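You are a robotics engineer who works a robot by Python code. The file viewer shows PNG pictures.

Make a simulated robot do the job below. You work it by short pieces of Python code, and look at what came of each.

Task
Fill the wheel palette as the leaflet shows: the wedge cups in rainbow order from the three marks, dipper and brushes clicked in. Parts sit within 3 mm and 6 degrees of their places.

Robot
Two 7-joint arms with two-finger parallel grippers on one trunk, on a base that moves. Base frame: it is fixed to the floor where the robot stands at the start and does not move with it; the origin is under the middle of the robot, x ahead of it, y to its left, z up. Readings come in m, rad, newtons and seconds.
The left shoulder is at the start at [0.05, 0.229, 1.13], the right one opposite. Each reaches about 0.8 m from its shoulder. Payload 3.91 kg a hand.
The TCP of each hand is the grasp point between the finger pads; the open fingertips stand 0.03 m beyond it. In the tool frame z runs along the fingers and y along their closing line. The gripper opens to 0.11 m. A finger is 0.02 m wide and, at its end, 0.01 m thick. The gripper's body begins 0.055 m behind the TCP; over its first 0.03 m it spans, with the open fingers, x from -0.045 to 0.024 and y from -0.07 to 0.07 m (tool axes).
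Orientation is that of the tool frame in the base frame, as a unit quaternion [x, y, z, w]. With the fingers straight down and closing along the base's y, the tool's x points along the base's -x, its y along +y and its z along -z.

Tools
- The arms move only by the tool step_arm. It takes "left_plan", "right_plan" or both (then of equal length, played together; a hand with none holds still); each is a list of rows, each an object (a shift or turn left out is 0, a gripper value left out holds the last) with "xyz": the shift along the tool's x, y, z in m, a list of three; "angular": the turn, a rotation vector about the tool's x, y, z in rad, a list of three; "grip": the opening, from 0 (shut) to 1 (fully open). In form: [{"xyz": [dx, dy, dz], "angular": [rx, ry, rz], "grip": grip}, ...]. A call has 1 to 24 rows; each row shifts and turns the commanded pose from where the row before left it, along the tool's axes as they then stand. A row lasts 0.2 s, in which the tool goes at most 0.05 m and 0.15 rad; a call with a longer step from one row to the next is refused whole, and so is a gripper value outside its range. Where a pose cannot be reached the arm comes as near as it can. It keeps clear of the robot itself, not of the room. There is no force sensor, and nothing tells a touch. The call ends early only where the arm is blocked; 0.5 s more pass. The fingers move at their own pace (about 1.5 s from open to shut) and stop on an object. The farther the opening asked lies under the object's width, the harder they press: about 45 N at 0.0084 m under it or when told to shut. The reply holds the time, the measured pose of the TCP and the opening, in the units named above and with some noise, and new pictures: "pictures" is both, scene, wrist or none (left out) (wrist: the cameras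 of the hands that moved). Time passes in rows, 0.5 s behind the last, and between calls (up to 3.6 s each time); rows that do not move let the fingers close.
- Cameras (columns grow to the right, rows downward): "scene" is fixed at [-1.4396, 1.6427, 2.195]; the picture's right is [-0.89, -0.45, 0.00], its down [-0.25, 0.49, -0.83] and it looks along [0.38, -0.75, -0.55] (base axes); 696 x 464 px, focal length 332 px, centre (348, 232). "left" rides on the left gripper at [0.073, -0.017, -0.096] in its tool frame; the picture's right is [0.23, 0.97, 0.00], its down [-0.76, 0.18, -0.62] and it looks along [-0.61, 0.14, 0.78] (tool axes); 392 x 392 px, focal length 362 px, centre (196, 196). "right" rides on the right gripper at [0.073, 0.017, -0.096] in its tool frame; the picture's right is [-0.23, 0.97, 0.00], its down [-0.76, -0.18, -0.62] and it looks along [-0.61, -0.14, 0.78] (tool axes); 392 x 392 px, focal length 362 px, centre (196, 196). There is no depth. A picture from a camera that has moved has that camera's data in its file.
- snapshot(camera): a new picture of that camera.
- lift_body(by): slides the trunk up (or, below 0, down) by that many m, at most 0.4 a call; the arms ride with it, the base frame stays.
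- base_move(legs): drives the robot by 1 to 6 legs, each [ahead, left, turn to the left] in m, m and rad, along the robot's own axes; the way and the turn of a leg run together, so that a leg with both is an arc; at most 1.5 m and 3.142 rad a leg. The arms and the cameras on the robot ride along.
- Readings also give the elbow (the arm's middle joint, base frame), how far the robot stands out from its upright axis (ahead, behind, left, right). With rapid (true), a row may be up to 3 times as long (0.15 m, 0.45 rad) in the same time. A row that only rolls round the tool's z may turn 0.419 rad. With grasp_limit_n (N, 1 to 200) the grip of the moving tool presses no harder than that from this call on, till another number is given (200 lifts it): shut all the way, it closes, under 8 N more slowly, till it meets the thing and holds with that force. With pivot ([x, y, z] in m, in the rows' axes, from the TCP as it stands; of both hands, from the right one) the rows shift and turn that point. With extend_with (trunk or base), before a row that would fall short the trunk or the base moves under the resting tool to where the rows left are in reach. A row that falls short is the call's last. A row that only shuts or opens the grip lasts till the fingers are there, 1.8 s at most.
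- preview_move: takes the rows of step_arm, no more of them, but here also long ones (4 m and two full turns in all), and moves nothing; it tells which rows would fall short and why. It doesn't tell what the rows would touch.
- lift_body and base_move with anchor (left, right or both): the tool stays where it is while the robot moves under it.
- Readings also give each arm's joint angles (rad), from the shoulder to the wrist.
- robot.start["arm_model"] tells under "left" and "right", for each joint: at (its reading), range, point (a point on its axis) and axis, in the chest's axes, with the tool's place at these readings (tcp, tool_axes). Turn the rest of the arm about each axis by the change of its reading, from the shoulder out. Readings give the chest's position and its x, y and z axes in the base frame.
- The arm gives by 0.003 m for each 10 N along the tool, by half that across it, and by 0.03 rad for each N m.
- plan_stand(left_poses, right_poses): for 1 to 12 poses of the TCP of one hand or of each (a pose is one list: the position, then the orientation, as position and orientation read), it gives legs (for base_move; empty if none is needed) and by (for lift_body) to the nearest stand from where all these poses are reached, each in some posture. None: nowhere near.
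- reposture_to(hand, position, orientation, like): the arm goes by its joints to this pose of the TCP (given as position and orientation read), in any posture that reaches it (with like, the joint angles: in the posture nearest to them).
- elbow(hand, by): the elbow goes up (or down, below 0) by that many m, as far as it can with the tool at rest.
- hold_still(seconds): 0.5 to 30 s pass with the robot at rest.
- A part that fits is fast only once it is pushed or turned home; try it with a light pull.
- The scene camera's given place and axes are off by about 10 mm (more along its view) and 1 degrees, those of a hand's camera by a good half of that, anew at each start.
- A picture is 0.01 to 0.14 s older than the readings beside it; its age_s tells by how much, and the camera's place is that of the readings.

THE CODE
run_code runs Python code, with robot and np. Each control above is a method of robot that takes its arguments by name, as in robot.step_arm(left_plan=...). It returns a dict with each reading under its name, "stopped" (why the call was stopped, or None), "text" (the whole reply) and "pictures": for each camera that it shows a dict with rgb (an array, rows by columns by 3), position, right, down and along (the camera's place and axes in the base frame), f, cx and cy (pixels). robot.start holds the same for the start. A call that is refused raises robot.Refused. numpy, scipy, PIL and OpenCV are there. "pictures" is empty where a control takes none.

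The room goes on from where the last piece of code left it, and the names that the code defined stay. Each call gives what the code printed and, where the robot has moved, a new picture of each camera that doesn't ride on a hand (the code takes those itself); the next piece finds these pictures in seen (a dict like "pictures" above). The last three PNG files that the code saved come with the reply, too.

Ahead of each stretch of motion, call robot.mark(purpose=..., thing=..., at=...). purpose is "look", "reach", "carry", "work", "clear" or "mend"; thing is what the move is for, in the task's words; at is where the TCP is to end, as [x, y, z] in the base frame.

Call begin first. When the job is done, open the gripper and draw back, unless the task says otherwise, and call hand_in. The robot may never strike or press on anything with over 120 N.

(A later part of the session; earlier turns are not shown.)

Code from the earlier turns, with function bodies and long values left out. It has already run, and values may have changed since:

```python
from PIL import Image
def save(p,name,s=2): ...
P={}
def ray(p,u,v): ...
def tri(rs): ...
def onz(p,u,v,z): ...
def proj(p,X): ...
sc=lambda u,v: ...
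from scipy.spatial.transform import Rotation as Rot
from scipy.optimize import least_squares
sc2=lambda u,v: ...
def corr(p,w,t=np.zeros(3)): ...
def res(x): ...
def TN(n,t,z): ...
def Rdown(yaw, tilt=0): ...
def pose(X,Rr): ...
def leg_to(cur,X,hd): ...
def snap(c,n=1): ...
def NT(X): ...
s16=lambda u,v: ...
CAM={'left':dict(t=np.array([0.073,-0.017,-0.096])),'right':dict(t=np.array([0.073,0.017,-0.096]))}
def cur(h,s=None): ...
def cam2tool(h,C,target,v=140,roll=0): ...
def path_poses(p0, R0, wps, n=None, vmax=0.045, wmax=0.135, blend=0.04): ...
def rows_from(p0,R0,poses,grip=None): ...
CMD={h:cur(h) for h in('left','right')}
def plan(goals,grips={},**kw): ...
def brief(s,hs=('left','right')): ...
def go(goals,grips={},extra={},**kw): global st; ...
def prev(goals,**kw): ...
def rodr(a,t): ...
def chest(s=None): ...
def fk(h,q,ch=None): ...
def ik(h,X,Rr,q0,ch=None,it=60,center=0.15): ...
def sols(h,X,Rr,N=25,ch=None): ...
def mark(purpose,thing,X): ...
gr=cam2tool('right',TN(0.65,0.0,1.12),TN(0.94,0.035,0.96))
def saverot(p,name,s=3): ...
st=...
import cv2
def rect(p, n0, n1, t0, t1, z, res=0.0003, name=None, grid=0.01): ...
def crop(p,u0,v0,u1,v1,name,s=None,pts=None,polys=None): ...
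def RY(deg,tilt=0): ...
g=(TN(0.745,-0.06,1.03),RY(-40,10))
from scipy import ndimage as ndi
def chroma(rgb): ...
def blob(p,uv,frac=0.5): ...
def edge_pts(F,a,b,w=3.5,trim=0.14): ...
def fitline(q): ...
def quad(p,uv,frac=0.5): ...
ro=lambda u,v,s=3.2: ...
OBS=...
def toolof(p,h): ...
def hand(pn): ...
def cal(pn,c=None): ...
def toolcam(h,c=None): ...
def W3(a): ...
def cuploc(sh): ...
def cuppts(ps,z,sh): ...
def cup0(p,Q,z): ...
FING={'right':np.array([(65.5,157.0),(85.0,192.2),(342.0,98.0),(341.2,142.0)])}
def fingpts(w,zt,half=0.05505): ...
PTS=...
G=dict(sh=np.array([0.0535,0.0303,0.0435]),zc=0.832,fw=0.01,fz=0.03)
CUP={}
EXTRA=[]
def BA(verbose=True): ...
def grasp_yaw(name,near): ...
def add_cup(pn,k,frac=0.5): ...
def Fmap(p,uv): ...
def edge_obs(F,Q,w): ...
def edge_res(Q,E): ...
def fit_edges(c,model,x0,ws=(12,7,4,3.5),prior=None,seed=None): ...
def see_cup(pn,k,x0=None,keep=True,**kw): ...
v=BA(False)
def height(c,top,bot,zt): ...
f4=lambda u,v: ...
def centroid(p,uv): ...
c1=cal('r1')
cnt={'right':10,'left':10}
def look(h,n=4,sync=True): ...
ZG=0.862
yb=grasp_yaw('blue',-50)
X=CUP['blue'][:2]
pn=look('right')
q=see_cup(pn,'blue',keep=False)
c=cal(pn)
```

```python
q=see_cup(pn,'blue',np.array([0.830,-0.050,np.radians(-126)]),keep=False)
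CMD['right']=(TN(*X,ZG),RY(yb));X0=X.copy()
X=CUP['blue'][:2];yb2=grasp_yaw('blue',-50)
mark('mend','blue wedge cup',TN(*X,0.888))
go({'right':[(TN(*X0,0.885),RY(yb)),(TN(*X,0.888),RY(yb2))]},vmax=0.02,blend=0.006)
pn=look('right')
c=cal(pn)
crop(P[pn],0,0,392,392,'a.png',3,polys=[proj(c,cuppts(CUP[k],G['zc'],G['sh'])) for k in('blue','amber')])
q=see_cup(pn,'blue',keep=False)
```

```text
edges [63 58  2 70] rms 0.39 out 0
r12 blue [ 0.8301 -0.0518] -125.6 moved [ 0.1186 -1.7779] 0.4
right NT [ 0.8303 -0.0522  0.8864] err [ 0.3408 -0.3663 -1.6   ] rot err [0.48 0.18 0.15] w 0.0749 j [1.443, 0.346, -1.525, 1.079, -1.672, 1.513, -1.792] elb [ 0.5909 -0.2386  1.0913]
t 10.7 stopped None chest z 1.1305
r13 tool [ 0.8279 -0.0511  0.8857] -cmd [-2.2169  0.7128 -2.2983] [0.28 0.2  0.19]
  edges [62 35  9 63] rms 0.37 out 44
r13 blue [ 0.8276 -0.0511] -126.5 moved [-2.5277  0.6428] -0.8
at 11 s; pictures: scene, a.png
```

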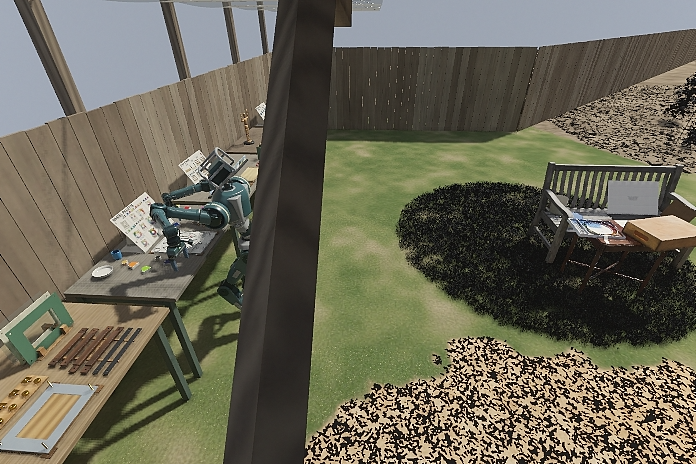

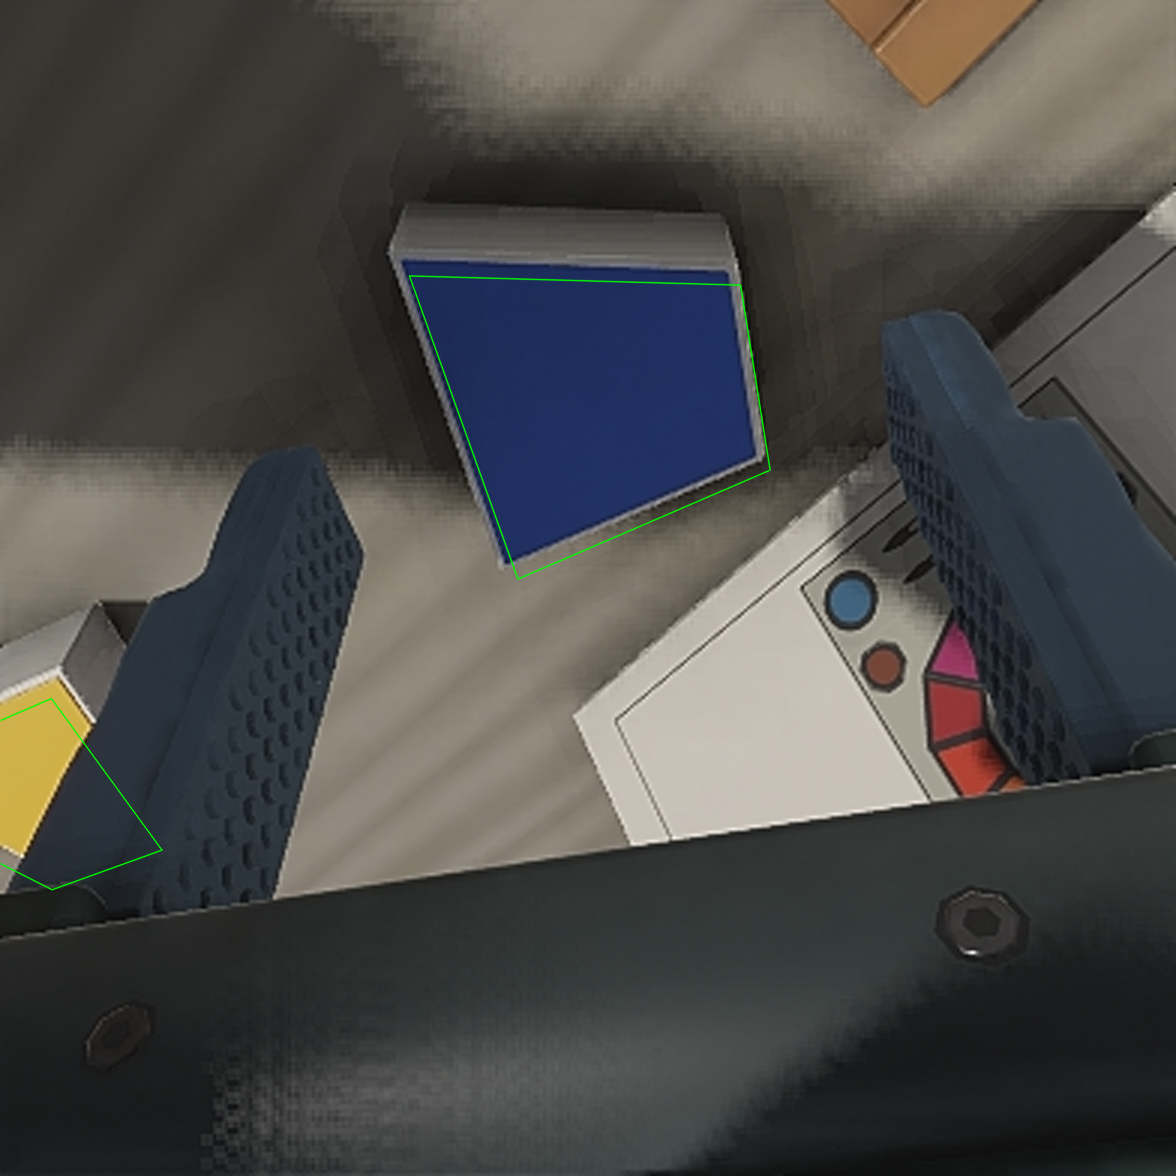

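```python
def chk(pn,d):
    for k,uv in d.items():print(pn,k,(np.array(uv)-proj(cal(pn),v['p_'+k])).round(1))
chk('r13',dict(leafBR=(573/3,716/3),dipdot=(851/3,600/3),siedot=(883/3,666/3)))
chk('r12',dict(leafBR=(705/3,765/3)))
st=robot.hold_still(seconds=0.5);brief(st,['right'])
pn=look('right',sync=False);c=cal(pn)
q=see_cup(pn,'blue',keep=False)
for k in('dipdot','siedot'):
    uv=proj(c,v['p_'+k]);chk(pn,{k:centroid(c,uv)})
crop(P[pn],0,0,392,392,'a.png',3,polys=[proj(c,cuppts(CUP[k],G['zc'],G['sh'])) for k in('blue','amber')])
```

```text
r13 leafBR [ 1.6 -5.9]
r13 dipdot [ 1.6 -7.6]
r13 siedot [ 1.9 -8.1]
r12 leafBR [ 3.4 -3.7]
right NT [ 0.8304 -0.0522  0.8865] err [ 2.7609 -0.0664  0.7983] rot err [ 0.2  -0.03 -0.04] w 0.0749 j [1.445, 0.346, -1.525, 1.08, -1.672, 1.513, -1.792] elb [ 0.5909 -0.2386  1.0913]
t 11.2 stopped None chest z 1.1305
r14 tool [ 0.828  -0.051   0.8858] -cmd [0.0749 0.0647 0.135 ] [ 0.02 -0.04 -0.03]
  edges [28 52 36 63] rms 0.32 out 34
r14 blue [ 0.8272 -0.0514] -126.2 moved [-0.3918 -0.2375] 0.3
r14 dipdot [ 1.6 -7.3]
r14 siedot [-56.8 -86.7]
at 11 s; pictures: scene, a.png
```

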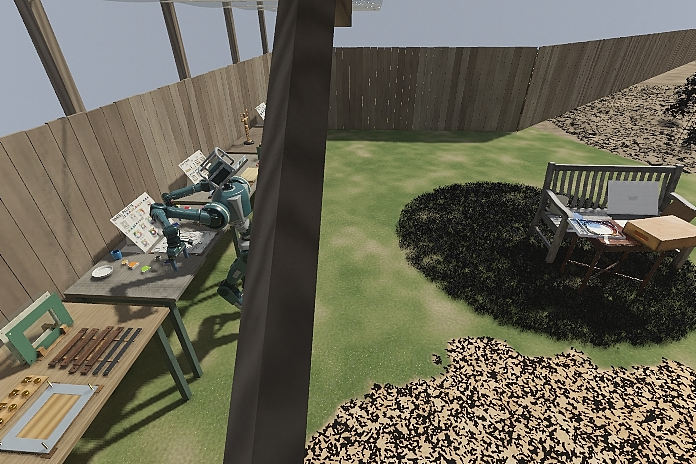

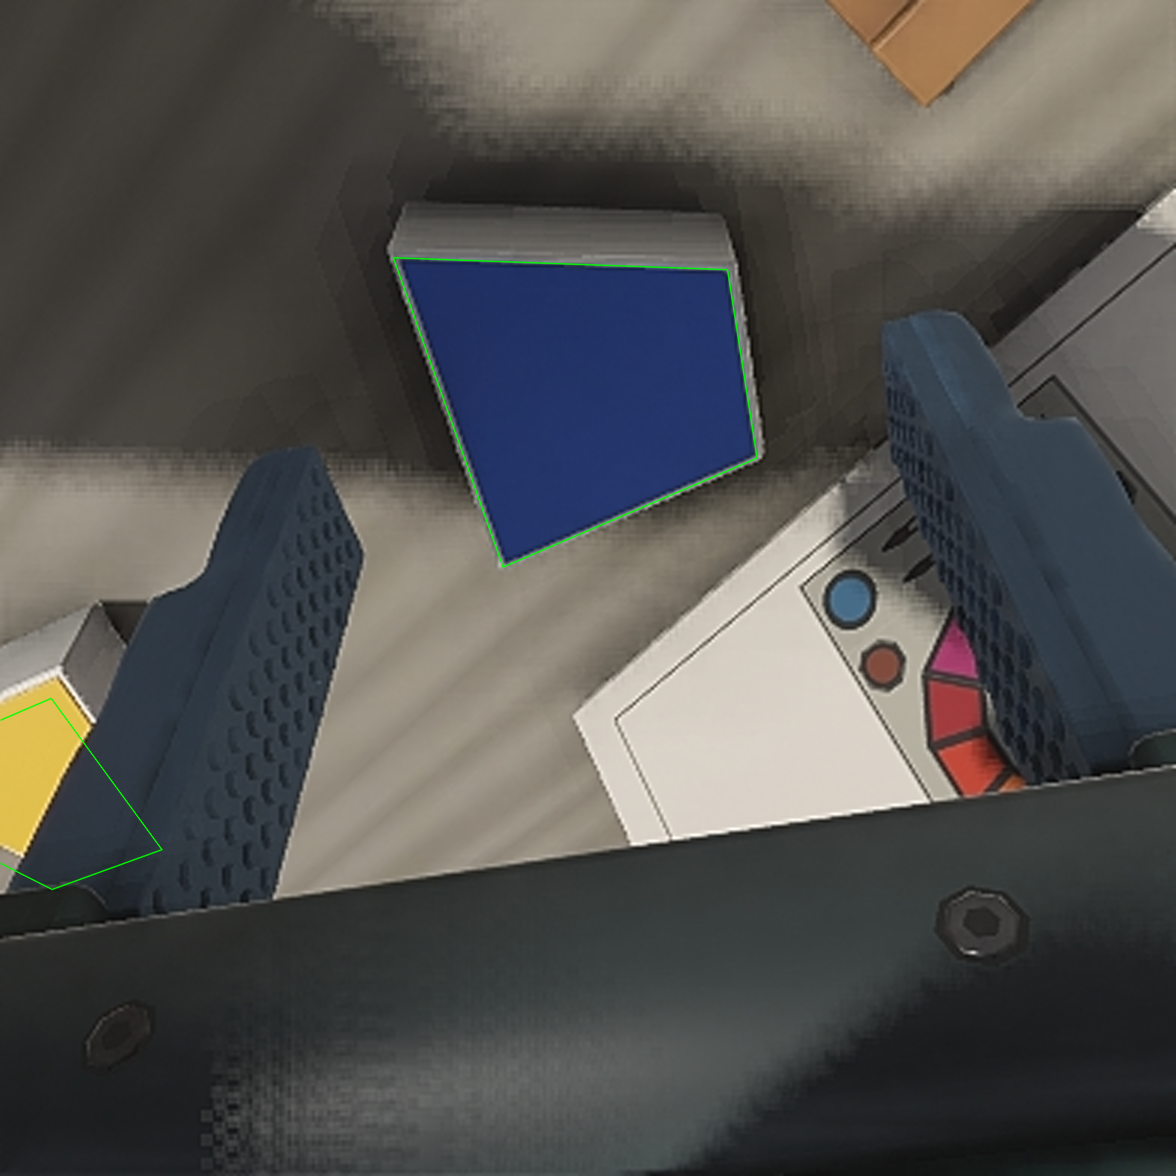

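```python
def mul(A,B): return (A[0]+A[1].apply(B[0]),A[1]*B[1])
def inv(A): return (-A[1].inv().apply(A[0]),A[1].inv())
T4=(TN(0.7894,-0.0916,0.897),RY(-49.6))
Es=mul(T4,inv(toolof(P['r11'],'right')))
T13=mul(Es,(TN(*X,0.888),RY(yb2)))
rd=lambda p,q:(np.array(p),Rot.from_quat(q))
LOG={'right':dict(read=cur('right',robot.start)),'left':dict(read=cur('left',robot.start)),
 'r1':dict(read=rd([0.531,0.2826,1.0627],[-0.196,0.981,0,0]),cmd=rd([0.531,0.2826,1.0627],[-0.196,0.981,0,0])),
 'r2':dict(cmd=gr,read=(gr[0]+np.array([1.4629,0.2436,-1.1352])/1000,Rot.from_rotvec(np.radians([0.03,0.14,0.09]))*gr[1])),
 'r3':dict(cmd=g,read=rd([0.7108,0.2324,1.0293],[0.149,0.985,-0.014,0.086])),
 'r4b':dict(cmd=T4,read=(T4[0]+np.array([-0.3121,0.9428,-0.7])/1000,Rot.from_rotvec(np.radians([-0.05,-0.22,-0.07]))*T4[1])),
 'r14':dict(cmd=T13,read=cur('right'))}
CMD['right']=T13
def stats(keys=None):
  for pn,d in LOG.items():
    if 'cmd' in d and(keys is None or pn in keys):
        a=toolof(P[pn],hand(pn));c=d['cmd'];r=d['read']
        print(pn,'pic',(NT(a[0]-c[0])*1000).round(1),np.degrees(NT((a[1]*c[1].inv()).as_rotvec())).round(2),'read',(NT(r[0]-c[0])*1000).round(1),np.degrees(NT((r[1]*c[1].inv()).as_rotvec())).round(2))
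stats()
for i in range(1):
    q=np.array(st['right_joint angles']);p,Rm,_,_=fk('right',q);print(NT(p-T13[0])*1000)
```

```text
r1 pic [ 1.1 -0.3 -0.3] [-0.03 -0.11 -0.14] read [0. 0. 0.] [0. 0. 0.]
r2 pic [-0.4 -0.5  0.1] [ 0.09  0.15 -0.  ] read [ 1.4 -0.3 -1.1] [0.08 0.12 0.09]
r3 pic [ 0.2 -0.6 -0.3] [-0.19 -0.03  0.08] read [ 0.4 -0.6 -0.7] [-0.08  0.07  0.04]
r4b pic [-0.4 -0.7  1.6] [-0.17 -0.12 -0.18] read [ 0.1  1.  -0.7] [-0.13 -0.18 -0.07]
r14 pic [-2.4 -0.1 -0.6] [ 0.17 -0.09 -0.02] read [ 0.1 -1.3  0. ] [ 0.34 -0.15 -0.03]
[-0.6074 -0.3317 -0.5472]
at 11 s; pictures: none, as the robot has not moved
```

```python
def blend(pn):
    d=LOG.get(pn,{});a=toolof(P[pn],hand(pn));src=[(a,1.0,1.0)]
    if 'read' in d:src.append((d['read'],1.0,1.0))
    if 'cmd' in d:src.append((d['cmd'],2.0,0.5))
    Xp=sum(s[0][0]*s[1] for s in src)/sum(s[1] for s in src)
    w=sum((s[0][1]*a[1].inv()).as_rotvec()*s[2] for s in src)/sum(s[2] for s in src)
    return Xp,Rot.from_rotvec(w)*a[1]
LOG['r1'].pop('cmd')
TOOL={};DP={}
def tool(pn,d=None):
    if pn not in TOOL:a,b=blend(pn);TOOL[pn]=(a,b.as_matrix())
    Xp,Rt=TOOL[pn];d=DP.get(pn) if d is None else d
    if d is not None:Xp=Xp+d[:3];Rt=Rot.from_rotvec(d[3:]).as_matrix()@Rt
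    return Xp,Rt
def cal(pn,c=None,d=None):
    p=P[pn];h=hand(pn);c=CAM[h]['c'] if c is None else c
    Xp,Rt=tool(pn,d)
    Rc=Rt@Rot.from_rotvec(c[3:]).as_matrix()@CAM[h]['R']
    q=dict(p);q['position']=Xp+Rt@(CAM[h]['t']+c[:3]);q['right'],q['down'],q['along']=Rc.T;return q
XV={};XP=set()
def BA(verbose=True):
    V={'right':CAM['right']['c'],'left':CAM['left']['c']}
    for k,v in G.items():V[k]=np.atleast_1d(v)
    pns=sorted(set([o[0] for o in OBS]+[o[0] for ob in PTS.values() for o in ob])|XP)
    for pn in pns:V['d_'+pn]=DP.get(pn,np.zeros(6))
    for pn,k,Q in OBS:
        if 'c_'+k not in V:V['c_'+k]=cup0(cal(pn),Q,G['zc'])
    for k,ob in PTS.items():V['p_'+k]=tri([ray(cal(pn),*uv) for pn,uv in ob])[0]
    ks=list(V);ix=np.cumsum([0]+[len(V[k]) for k in ks])
    un=lambda x:{k:x[ix[i]:ix[i+1]] for i,k in enumerate(ks)}
    def rs(x,lab=False):
        v=un(x);r=[];cs={}
        def C(pn):
            if pn not in cs:cs[pn]=cal(pn,v[hand(pn)],v['d_'+pn])
            return cs[pn]
        for h in CAM:r.append((h,np.r_[v[h][:3]/0.004,v[h][3:]/0.008]))
        for pn in pns:r.append(('d'+pn,np.r_[v['d_'+pn][:3]/(0.0006 if 'cmd' in LOG.get(pn,{}) else 0.001),v['d_'+pn][3:]/0.0013]))
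        r.append(('fing',np.r_[(v['fw']-0.01)/0.0007,(v['fz']-0.03)/0.0007]))
        for h,F in FING.items():r.append(('f'+h,(proj(toolcam(h,v[h]),fingpts(v['fw'][0],v['fz'][0]))-F).ravel()/0.6))
        for pn,k,Q in OBS:r.append((pn+k,(proj(C(pn),cuppts(v['c_'+k],v['zc'][0],v['sh']))-Q).ravel()/0.3))
        for k,ob in PTS.items():
            for pn,uv in ob:r.append((pn+k,(proj(C(pn),v['p_'+k])-uv)/0.6))
        for f in EXTRA:r+=f(v,C)
        return r if lab else np.concatenate([a[1] for a in r])
    o=least_squares(rs,np.concatenate([V[k] for k in ks]),x_scale=0.001,loss='soft_l1',f_scale=2,max_nfev=25)
    v=un(o.x);sd=un(np.sqrt(np.diag(np.linalg.pinv(o.jac.T@o.jac))))
    for h in CAM:CAM[h]['c']=v[h].copy();print(h,(v[h]*1000).round(1),'+-',(sd[h]*1000).round(1))
    for k in G:G[k]=v[k].copy() if len(v[k])>1 else float(v[k][0]);print(k,v[k],(sd[k]*1000).round(2))
    for k in ks:
        if k[:2]=='d_':DP[k[2:]]=v[k].copy()
        if k[:2]=='c_':CUP[k[2:]]=v[k].copy()
        if verbose and k[:2]=='c_':print(k,v[k][:2],np.degrees(v[k][2]).round(1),(sd[k][:2]*1000).round(1))
        if verbose and k[:2]=='p_':print(k,NT(v[k]))
    print(' '.join('%s:%.1f'%(a,np.sqrt(np.mean(b**2))) for a,b in rs(o.x,True) if verbose or np.sqrt(np.mean(b**2))>1.5))
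    return v
OBS.append(('r14','blue',quad(cal('r14'),(190,125))))
PTS['leafBR'].append(('r14',(573/3,716/3)));PTS['dipdot'].append(('r14',(850/3,599/3)));PTS['siedot'].append(('r14',(882/3,665/3)))
v=BA()
print(proj(cal('r14'),cuppts(CUP['amber'],G['zc'],G['sh']))*3)
```

```text
left [ 0.  0. -0. -0. -0.  0.] +- [4. 4. 4. 8. 8. 8.]
right [ 3.  -0.3 -1.2  6.2 -7.1  7.6] +- [0.4 0.4 0.7 2.2 2.3 2.3]
sh [0.0534 0.0303 0.0431] [0.32 0.21 0.25]
zc [0.8399] [1.3]
fw [0.0095] [0.14]
fz [0.03] [0.68]
c_blue0 [ 0.7888 -0.0905] -139.6 [0.6 0.7]
c_cyan [ 0.5213 -0.2542] -109.3 [1.9 1.6]
c_green [ 0.5304 -0.3378] 83.0 [2.  1.9]
c_amber [ 0.8039 -0.1935] 158.0 [0.7 1.2]
c_verm [ 0.9337 -0.2042] 30.4 [1.3 1.4]
c_red [ 0.8709 -0.3244] 5.2 [1.1 2. ]
c_yellow [ 0.979 -0.346] 0.4 [1.7 2.3]
c_blue2 [ 0.8154 -0.0667] -129.9 [0.7 0.6]
c_blue [ 0.8303 -0.0531] -126.2 [0.7 0.6]
p_leafBR [ 0.8817 -0.1191  0.823 ]
p_dipdot [ 0.8884 -0.0539  0.8394]
p_siedot [ 0.8947 -0.0552  0.8505]
p_bkTip [ 0.727  -0.1069  0.8319]
p_rdTip [ 0.7168 -0.1604  0.8326]
left:0.0 right:0.7 dr1:0.2 dr14:0.3 dr3:0.4 dr4b:0.3 dright:0.6 fing:0.5 fright:0.2 r1blue0:0.5 rightcyan:0.3 rightgreen:0.8 r3blue0:0.5 r3amber:0.4 r3verm:0.5 r3red:0.4 r3yellow:0.4 r4bamber:0.1 r4bblue2:0.3 r14blue:0.5 r1leafBR:0.3 r3leafBR:0.6 r4bleafBR:0.6 r14leafBR:0.1 r1dipdot:0.2 r3dipdot:0.1 r14dipdot:0.2 r1siedot:0.3 r3siedot:0.1 r14siedot:0.2 r1bkTip:0.2 r4bbkTip:0.1 r3rdTip:0.1 r4brdTip:0.1
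[[  52.9367  680.0741]
 [-152.7226  770.7239]
 [  53.2992  875.5386]
 [ 163.628   834.4447]]
at 11 s; pictures: none, as the robot has not moved
```

```python
def look(h,n=4):
    cnt[h]+=1;pn=h[0]+str(cnt[h]);P[pn]=snap(h,n);LOG[pn]=dict(cmd=CMD[h],read=cur(h),w=st[h+'_grip_width']);stats([pn]);return pn
def go(goals,grips={},extra={},tail=None,quiet=False,**kw):
    global st
    pl=plan(goals,grips,**kw)
    if tail:
        for h in goals:pl[h+'_plan']+=tail.get(h,[{'xyz':[0,0,0]}]*len(next(iter(tail.values()))))
    n=len(next(iter(pl.values())))
    for i in range(0,n,24):
        st=robot.step_arm(**{k:v[i:i+24] for k,v in pl.items()},**extra)
        if st['stopped']:break
    for h,w in goals.items():CMD[h]=(np.array(w[-1][0],float),w[-1][1])
    if not quiet or st['stopped']:brief(st,list(goals))
    if st['stopped']:
        print(st['text']);raise RuntimeError('stopped')
    return st
ZG=0.8595;ZT=0.8215
X=CUP['blue'][:2];yb=grasp_yaw('blue',-50)
mark('reach','blue wedge cup',TN(*X,ZG))
go({'right':[(TN(*X,ZG),RY(yb))]},vmax=0.015,tail={'right':[{'grip':0.0}]},extra=dict(grasp_limit_n=20))
pn=look('right');q=see_cup(pn,'blue',keep=False)
crop(P[pn],0,0,392,392,'a.png',3,polys=[q])
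```

```text
right NT [ 0.8307 -0.0544  0.8592] err [ 0.8738 -1.0541 -0.3   ] rot err [-0.24 -0.09  0.09] w 0.0459 j [1.405, 0.335, -1.543, 1.052, -1.696, 1.47, -1.791] elb [ 0.5947 -0.2348  1.0806]
t 14.1 stopped None chest z 1.1305
r15 pic [-0.2 -0.6 -0.5] [-0.14 -0.14  0.13] read [ 0.4 -1.3 -0.3] [-0.26  0.01  0.09]
  edges [67 58 39 73] rms 0.32 out 0
r15 blue [ 0.8302 -0.0534] -126.0 moved [-0.1304 -0.3782] 0.1
at 14 s; pictures: scene, a.png
```

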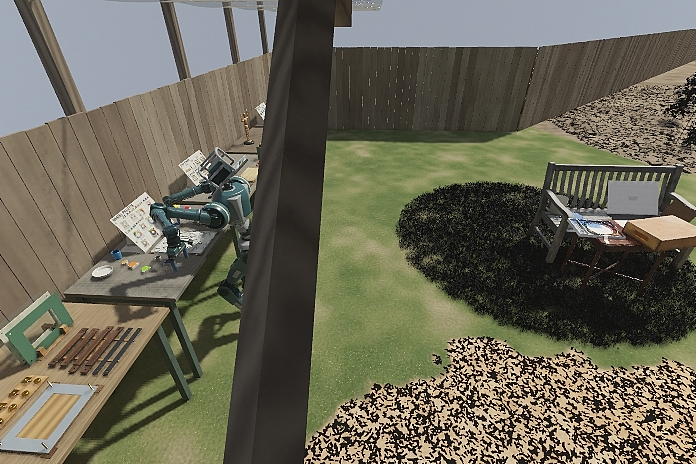

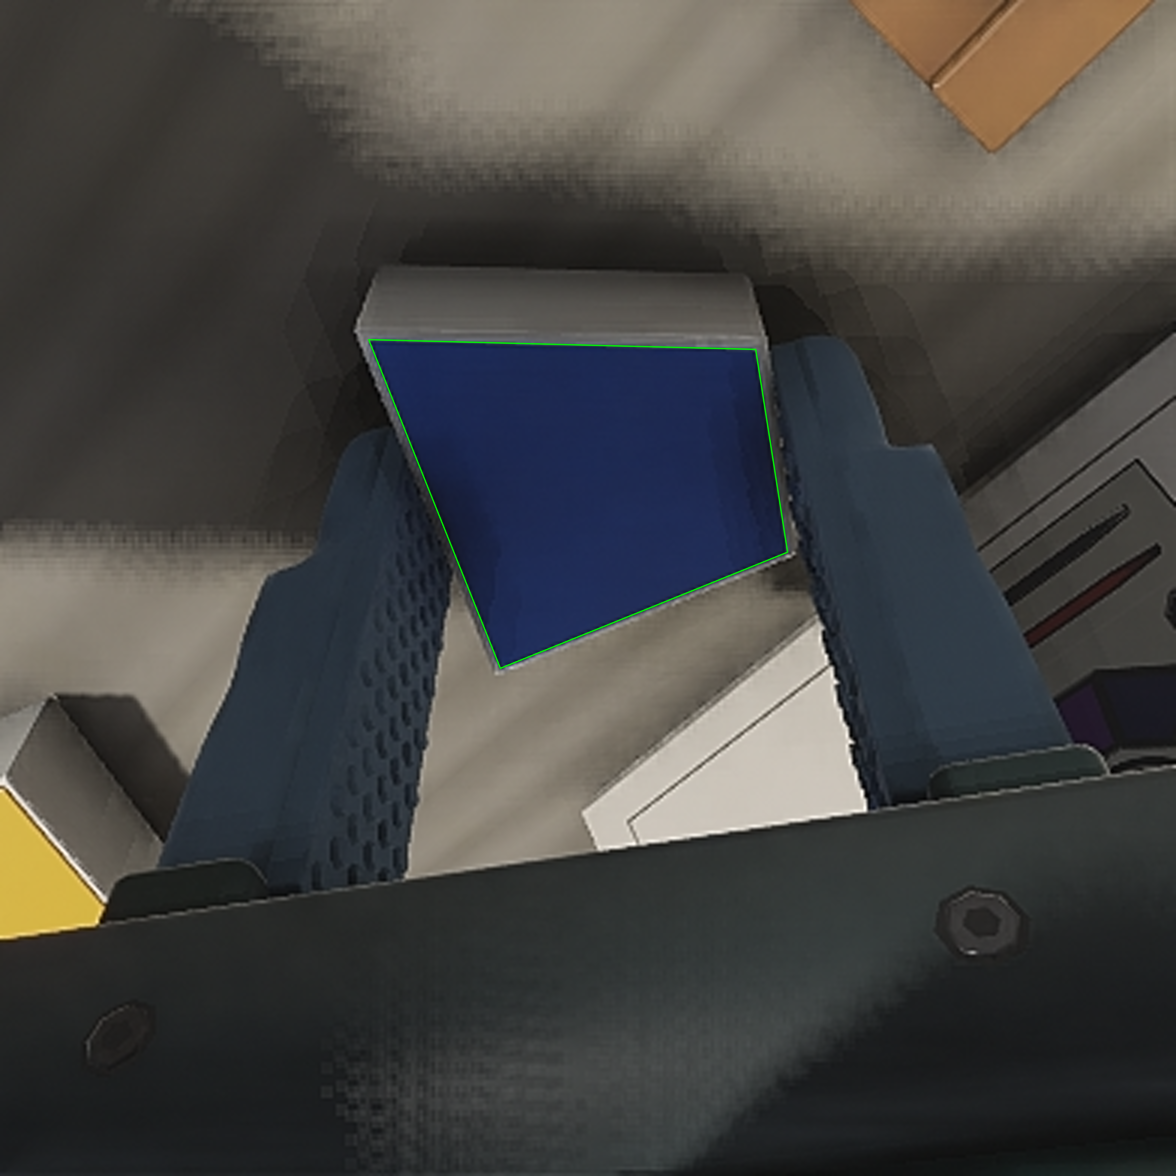

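```python
c1=cal('r1')
for z in (0.823,0.825,0.827):
    a=NT(onz(c1,*centroid(c1,(587/2.5,157/2.5)),z));b=NT(onz(c1,*centroid(c1,(813/2.5,414/2.5)),z));r=np.linalg.norm(a-b)/3**.5;ph=np.arctan2(*(b-a)[1::-1])-np.pi/6
    print(r,np.degrees(ph),b[:2]-r*np.array([np.cos(ph),np.sin(ph)]))
    if z==0.825:WH=np.array([*(b[:2]-r*np.array([np.cos(ph),np.sin(ph)])),ph]);RM=r
SLOT=dict(yellow=0,amber=-30,orange=-60,verm=-90,red=-120,magenta=-150,purple=180,navy=150,blue=120,cyan=90,green=60,lime=30)
def slot(k,W=None):
    W=WH if W is None else W;a=W[2]+np.radians(SLOT[k]);return np.array([W[0]+RM*np.cos(a),W[1]+RM*np.sin(a),a])
s=slot('blue');yp=np.degrees(s[2])+90-360
wp=[(TN(X[0]-0.01,X[1],ZG+0.05),RY(yb-5)),(TN(s[0]+0.02,s[1]-0.03,0.915),RY(yp+8)),(TN(*s[:2],0.883),RY(yp))]
prev({'right':wp},wmax=0.14)
print(ik('right',*wp[-1],st['right_joint angles']))
```

```text
0.09073919019836611 -0.08905729814804536 [0.6885 0.1558]
0.09019759419986681 -0.08905729814800084 [0.6875 0.1553]
0.08965599820136758 -0.08905729814804536 [0.6865 0.1548]
16 rows
every row is in reach
(array([ 1.4893, -0.2303, -1.6694,  1.2398, -1.6204,  1.4696,  0.9525]), np.float64(4.454157577945467e-16), array([1.4777, 0.1711, 0.8963, 1.2048, 1.242 , 0.5376, 2.0495]), array([[ 0.3081,  0.0352,  1.1305],
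       [ 0.3329, -0.0242,  1.1305],
       [ 0.4081,  0.0301,  1.1231],
       [ 0.5715,  0.173 ,  1.1043],
       [ 0.5624,  0.2701,  1.0936],
       [ 0.5022,  0.4639,  1.073 ],
       [ 0.5022,  0.4639,  1.018 ]]))
at 14 s; pictures: scene
```

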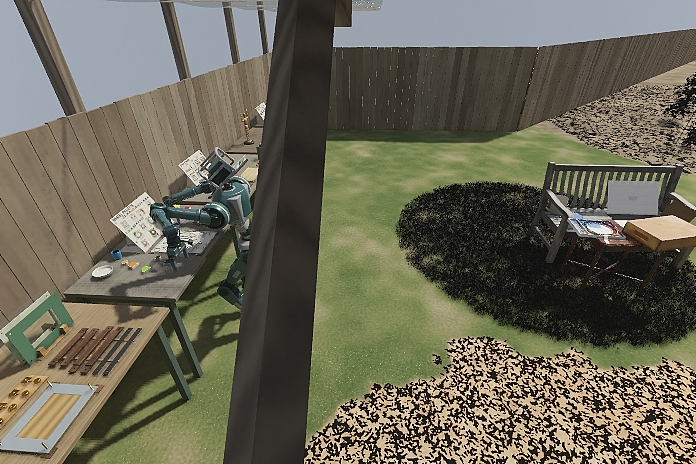

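```python
mark('carry','blue wedge cup',TN(*s[:2],ZG+0.003))
go({'right':wp},wmax=0.14)
pn=look('right',6)
def wheel_lines(W,ri,ro_,z):
    out=[]
    for k in range(12):
        a0,a1=W[2]+np.radians(30*k-15),W[2]+np.radians(30*k+15);cc=np.cos(np.radians(15))
        pt=lambda r,a:TN(W[0]+r/cc*np.cos(a),W[1]+r/cc*np.sin(a),z)
        out.append(np.array([pt(ri,a0),pt(ro_,a0),pt(ro_,a1),pt(ri,a1)]))
    return out
c=cal(pn)
crop(c,0,0,392,300,'a.png',3.5 and 4)
crop(c,0,0,392,300,'b.png',4,polys=[proj(c,l) for l in wheel_lines(WH,RM-0.0248,RM+0.0248,0.83) if ((l-c['position'])@c['along']).min()>0.03])
```

```text
right NT [0.6431 0.2325 0.8828] err [ 0.9338 -0.6994 -0.2   ] rot err [-0.15  0.05 -0.04] w 0.0459 j [1.377, -0.227, -1.534, 1.236, -1.775, 1.585, 0.935] elb [ 0.5907 -0.0636  1.0726]
t 17.7 stopped None chest z 1.1305
r16 pic [ 0.3 -0.8  0.6] [-0.03  0.05 -0.1 ] read [ 0.6 -1.  -0.2] [-0.12  0.11 -0.04]
at 18 s; pictures: scene, a.png, b.png
```

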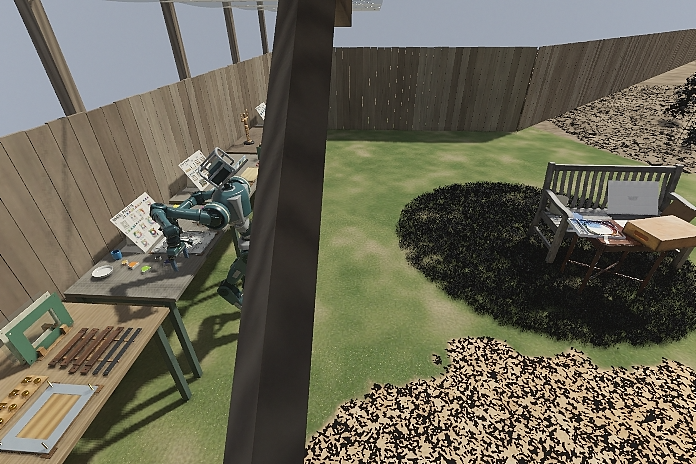

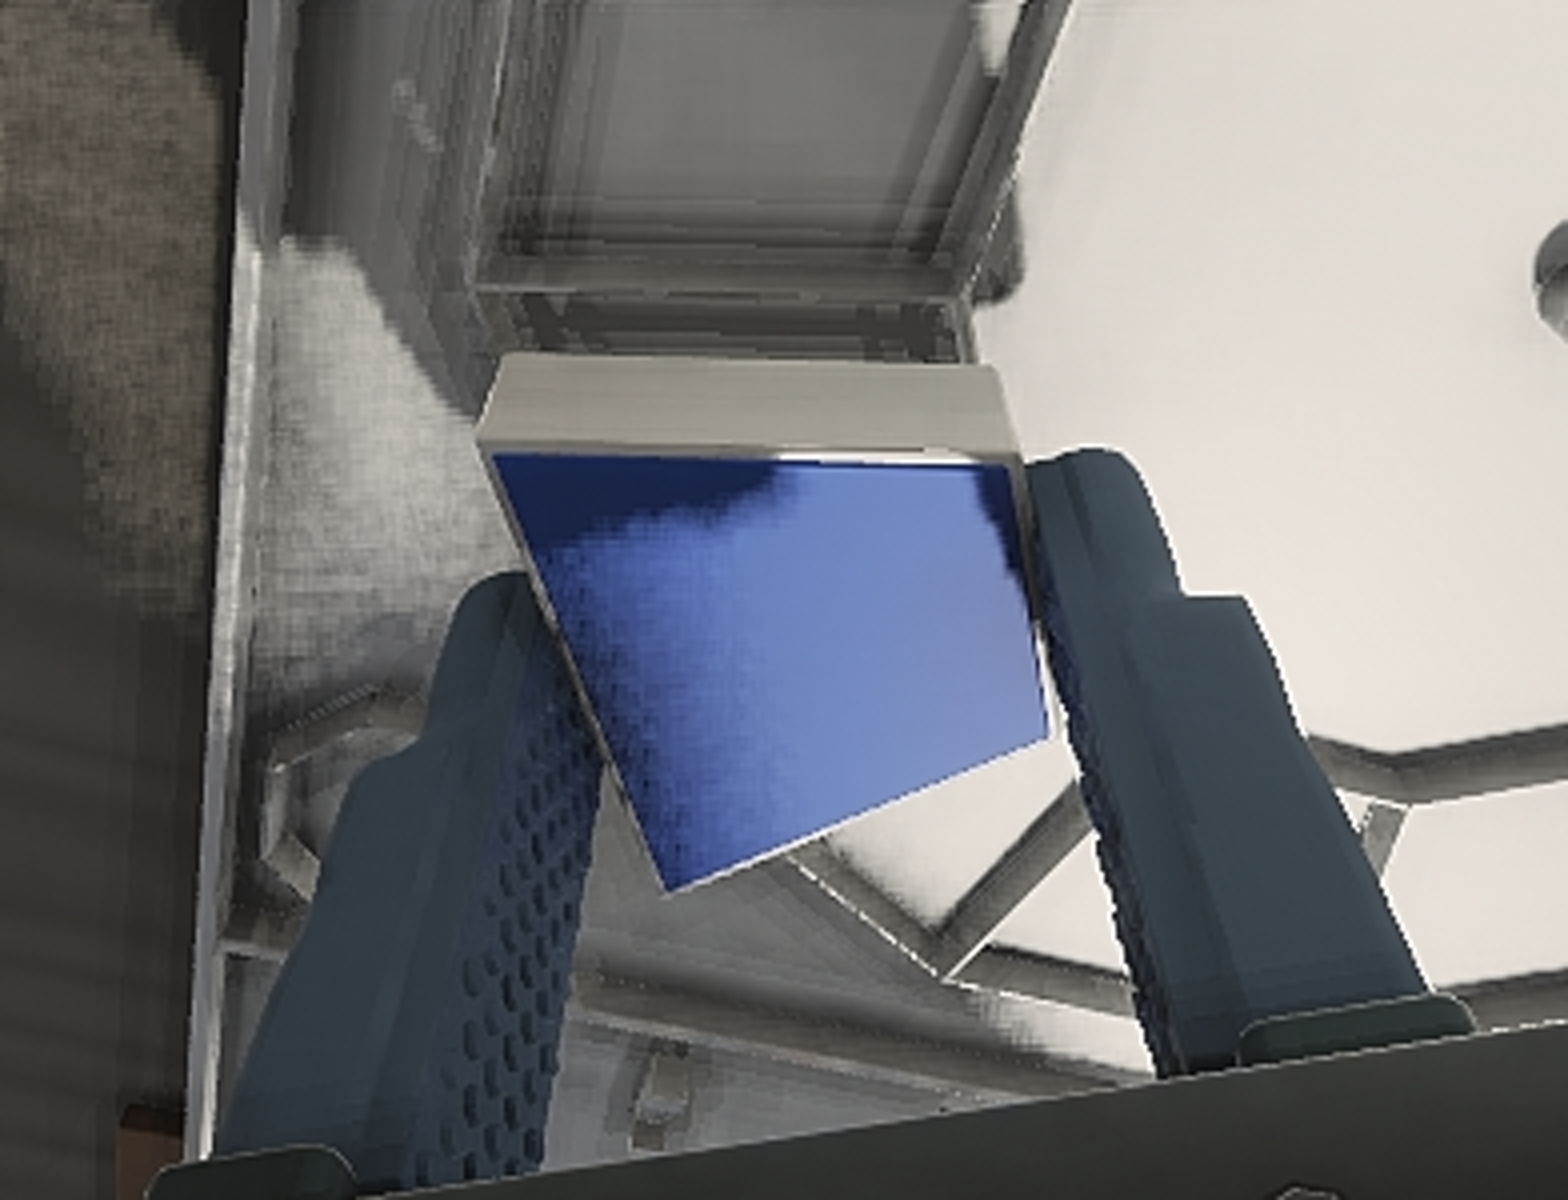

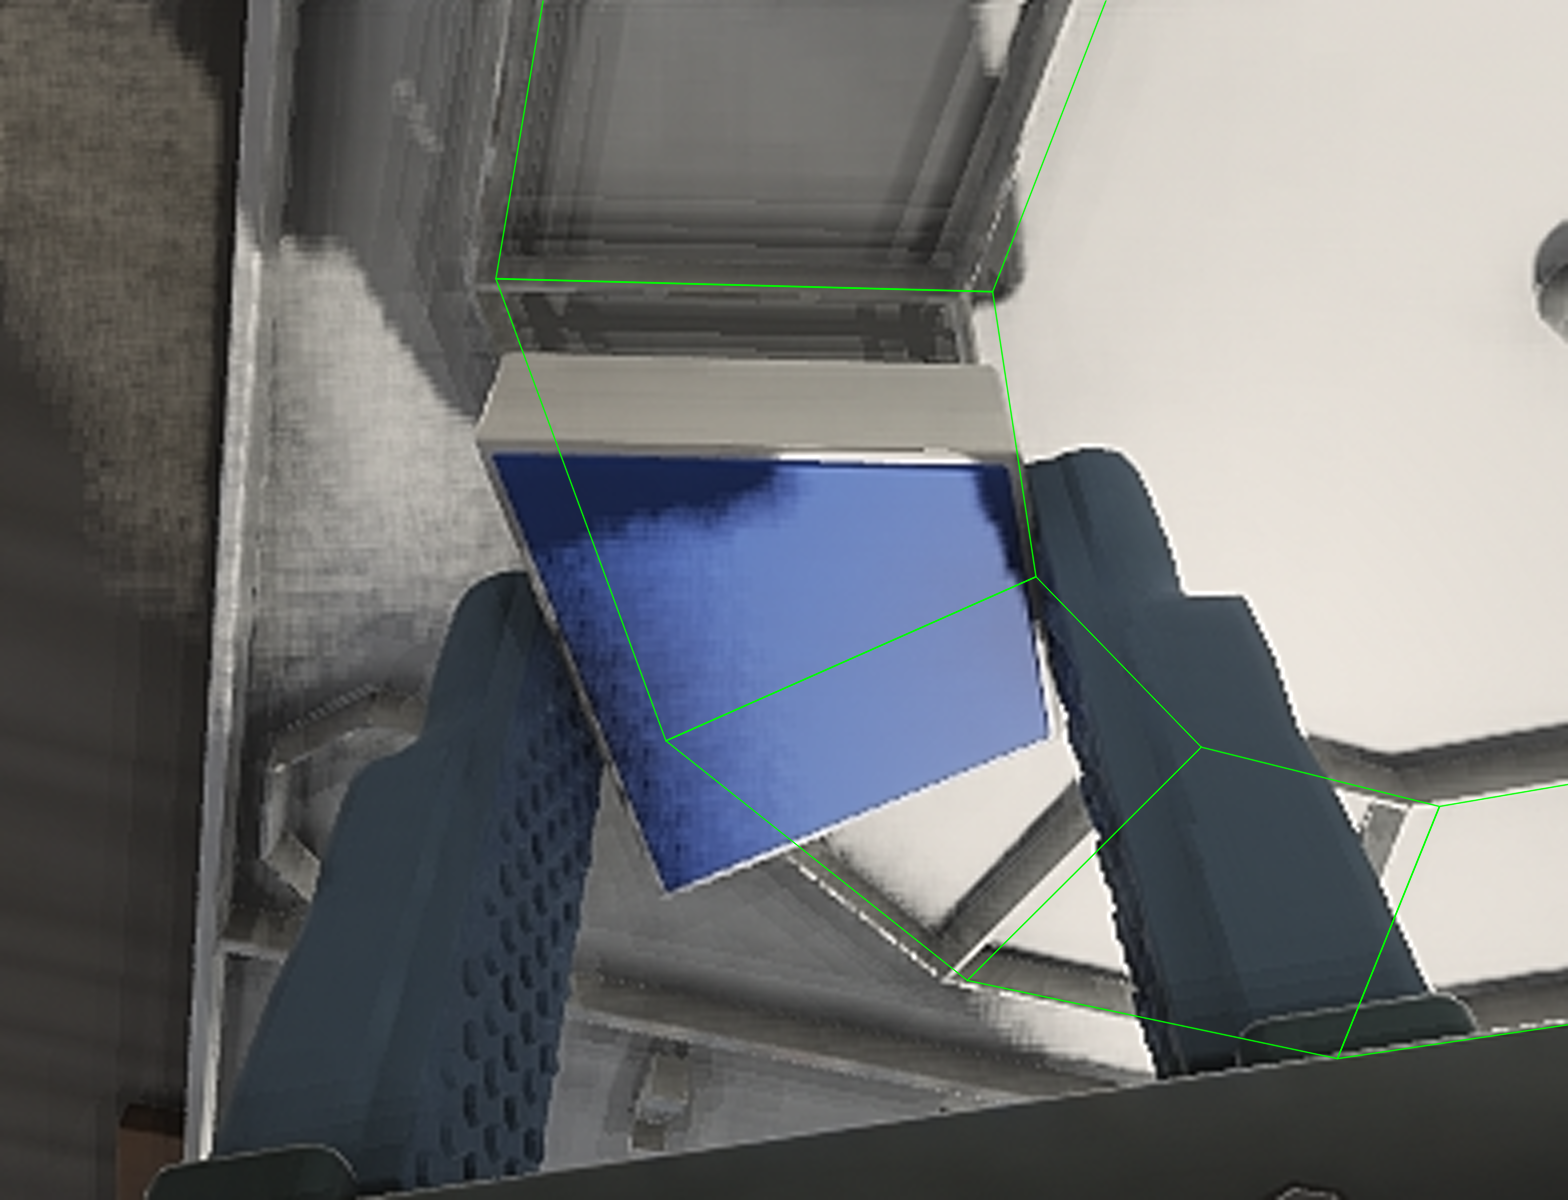

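```python
def enh(p,box,name,s=None,polys=None,gam=1.0,tick=True,pts=None):
    u0,v0,u1,v1=box;s=s or int(1400/max(u1-u0,v1-v0))
    a=p['rgb'][v0:v1,u0:u1].astype(np.float32);lo,hi=np.percentile(a,[0.5,99.7]);a=np.clip((a-lo)/(hi-lo),0,1)**gam*255
    im=np.clip(cv2.resize(a,None,fx=s,fy=s,interpolation=cv2.INTER_CUBIC),0,255).astype(np.uint8)
    for pl in(polys or []):cv2.polylines(im,[np.round(((np.array(pl)-[u0,v0])*s-0.5)*16).astype(np.int32)],True,(0,255,0),1,cv2.LINE_AA,4)
    for q in(pts if pts is not None else []):cv2.circle(im,(int((q[0]-u0)*s),int((q[1]-v0)*s)),3,(255,0,255),-1)
    Image.fromarray(im).save(name);print(name,'origin',u0,v0,'scale',s)
enh(c,(105,0,285,100),'a.png',8,gam=0.7)
enh(c,(185,170,392,270),'b.png',7)
enh(cal('r1'),(190,0,392,200),'c.png',7)
```

```text
a.png origin 105 0 scale 8
b.png origin 185 170 scale 7
c.png origin 190 0 scale 7
at 18 s; pictures: a.png, b.png, c.png
```

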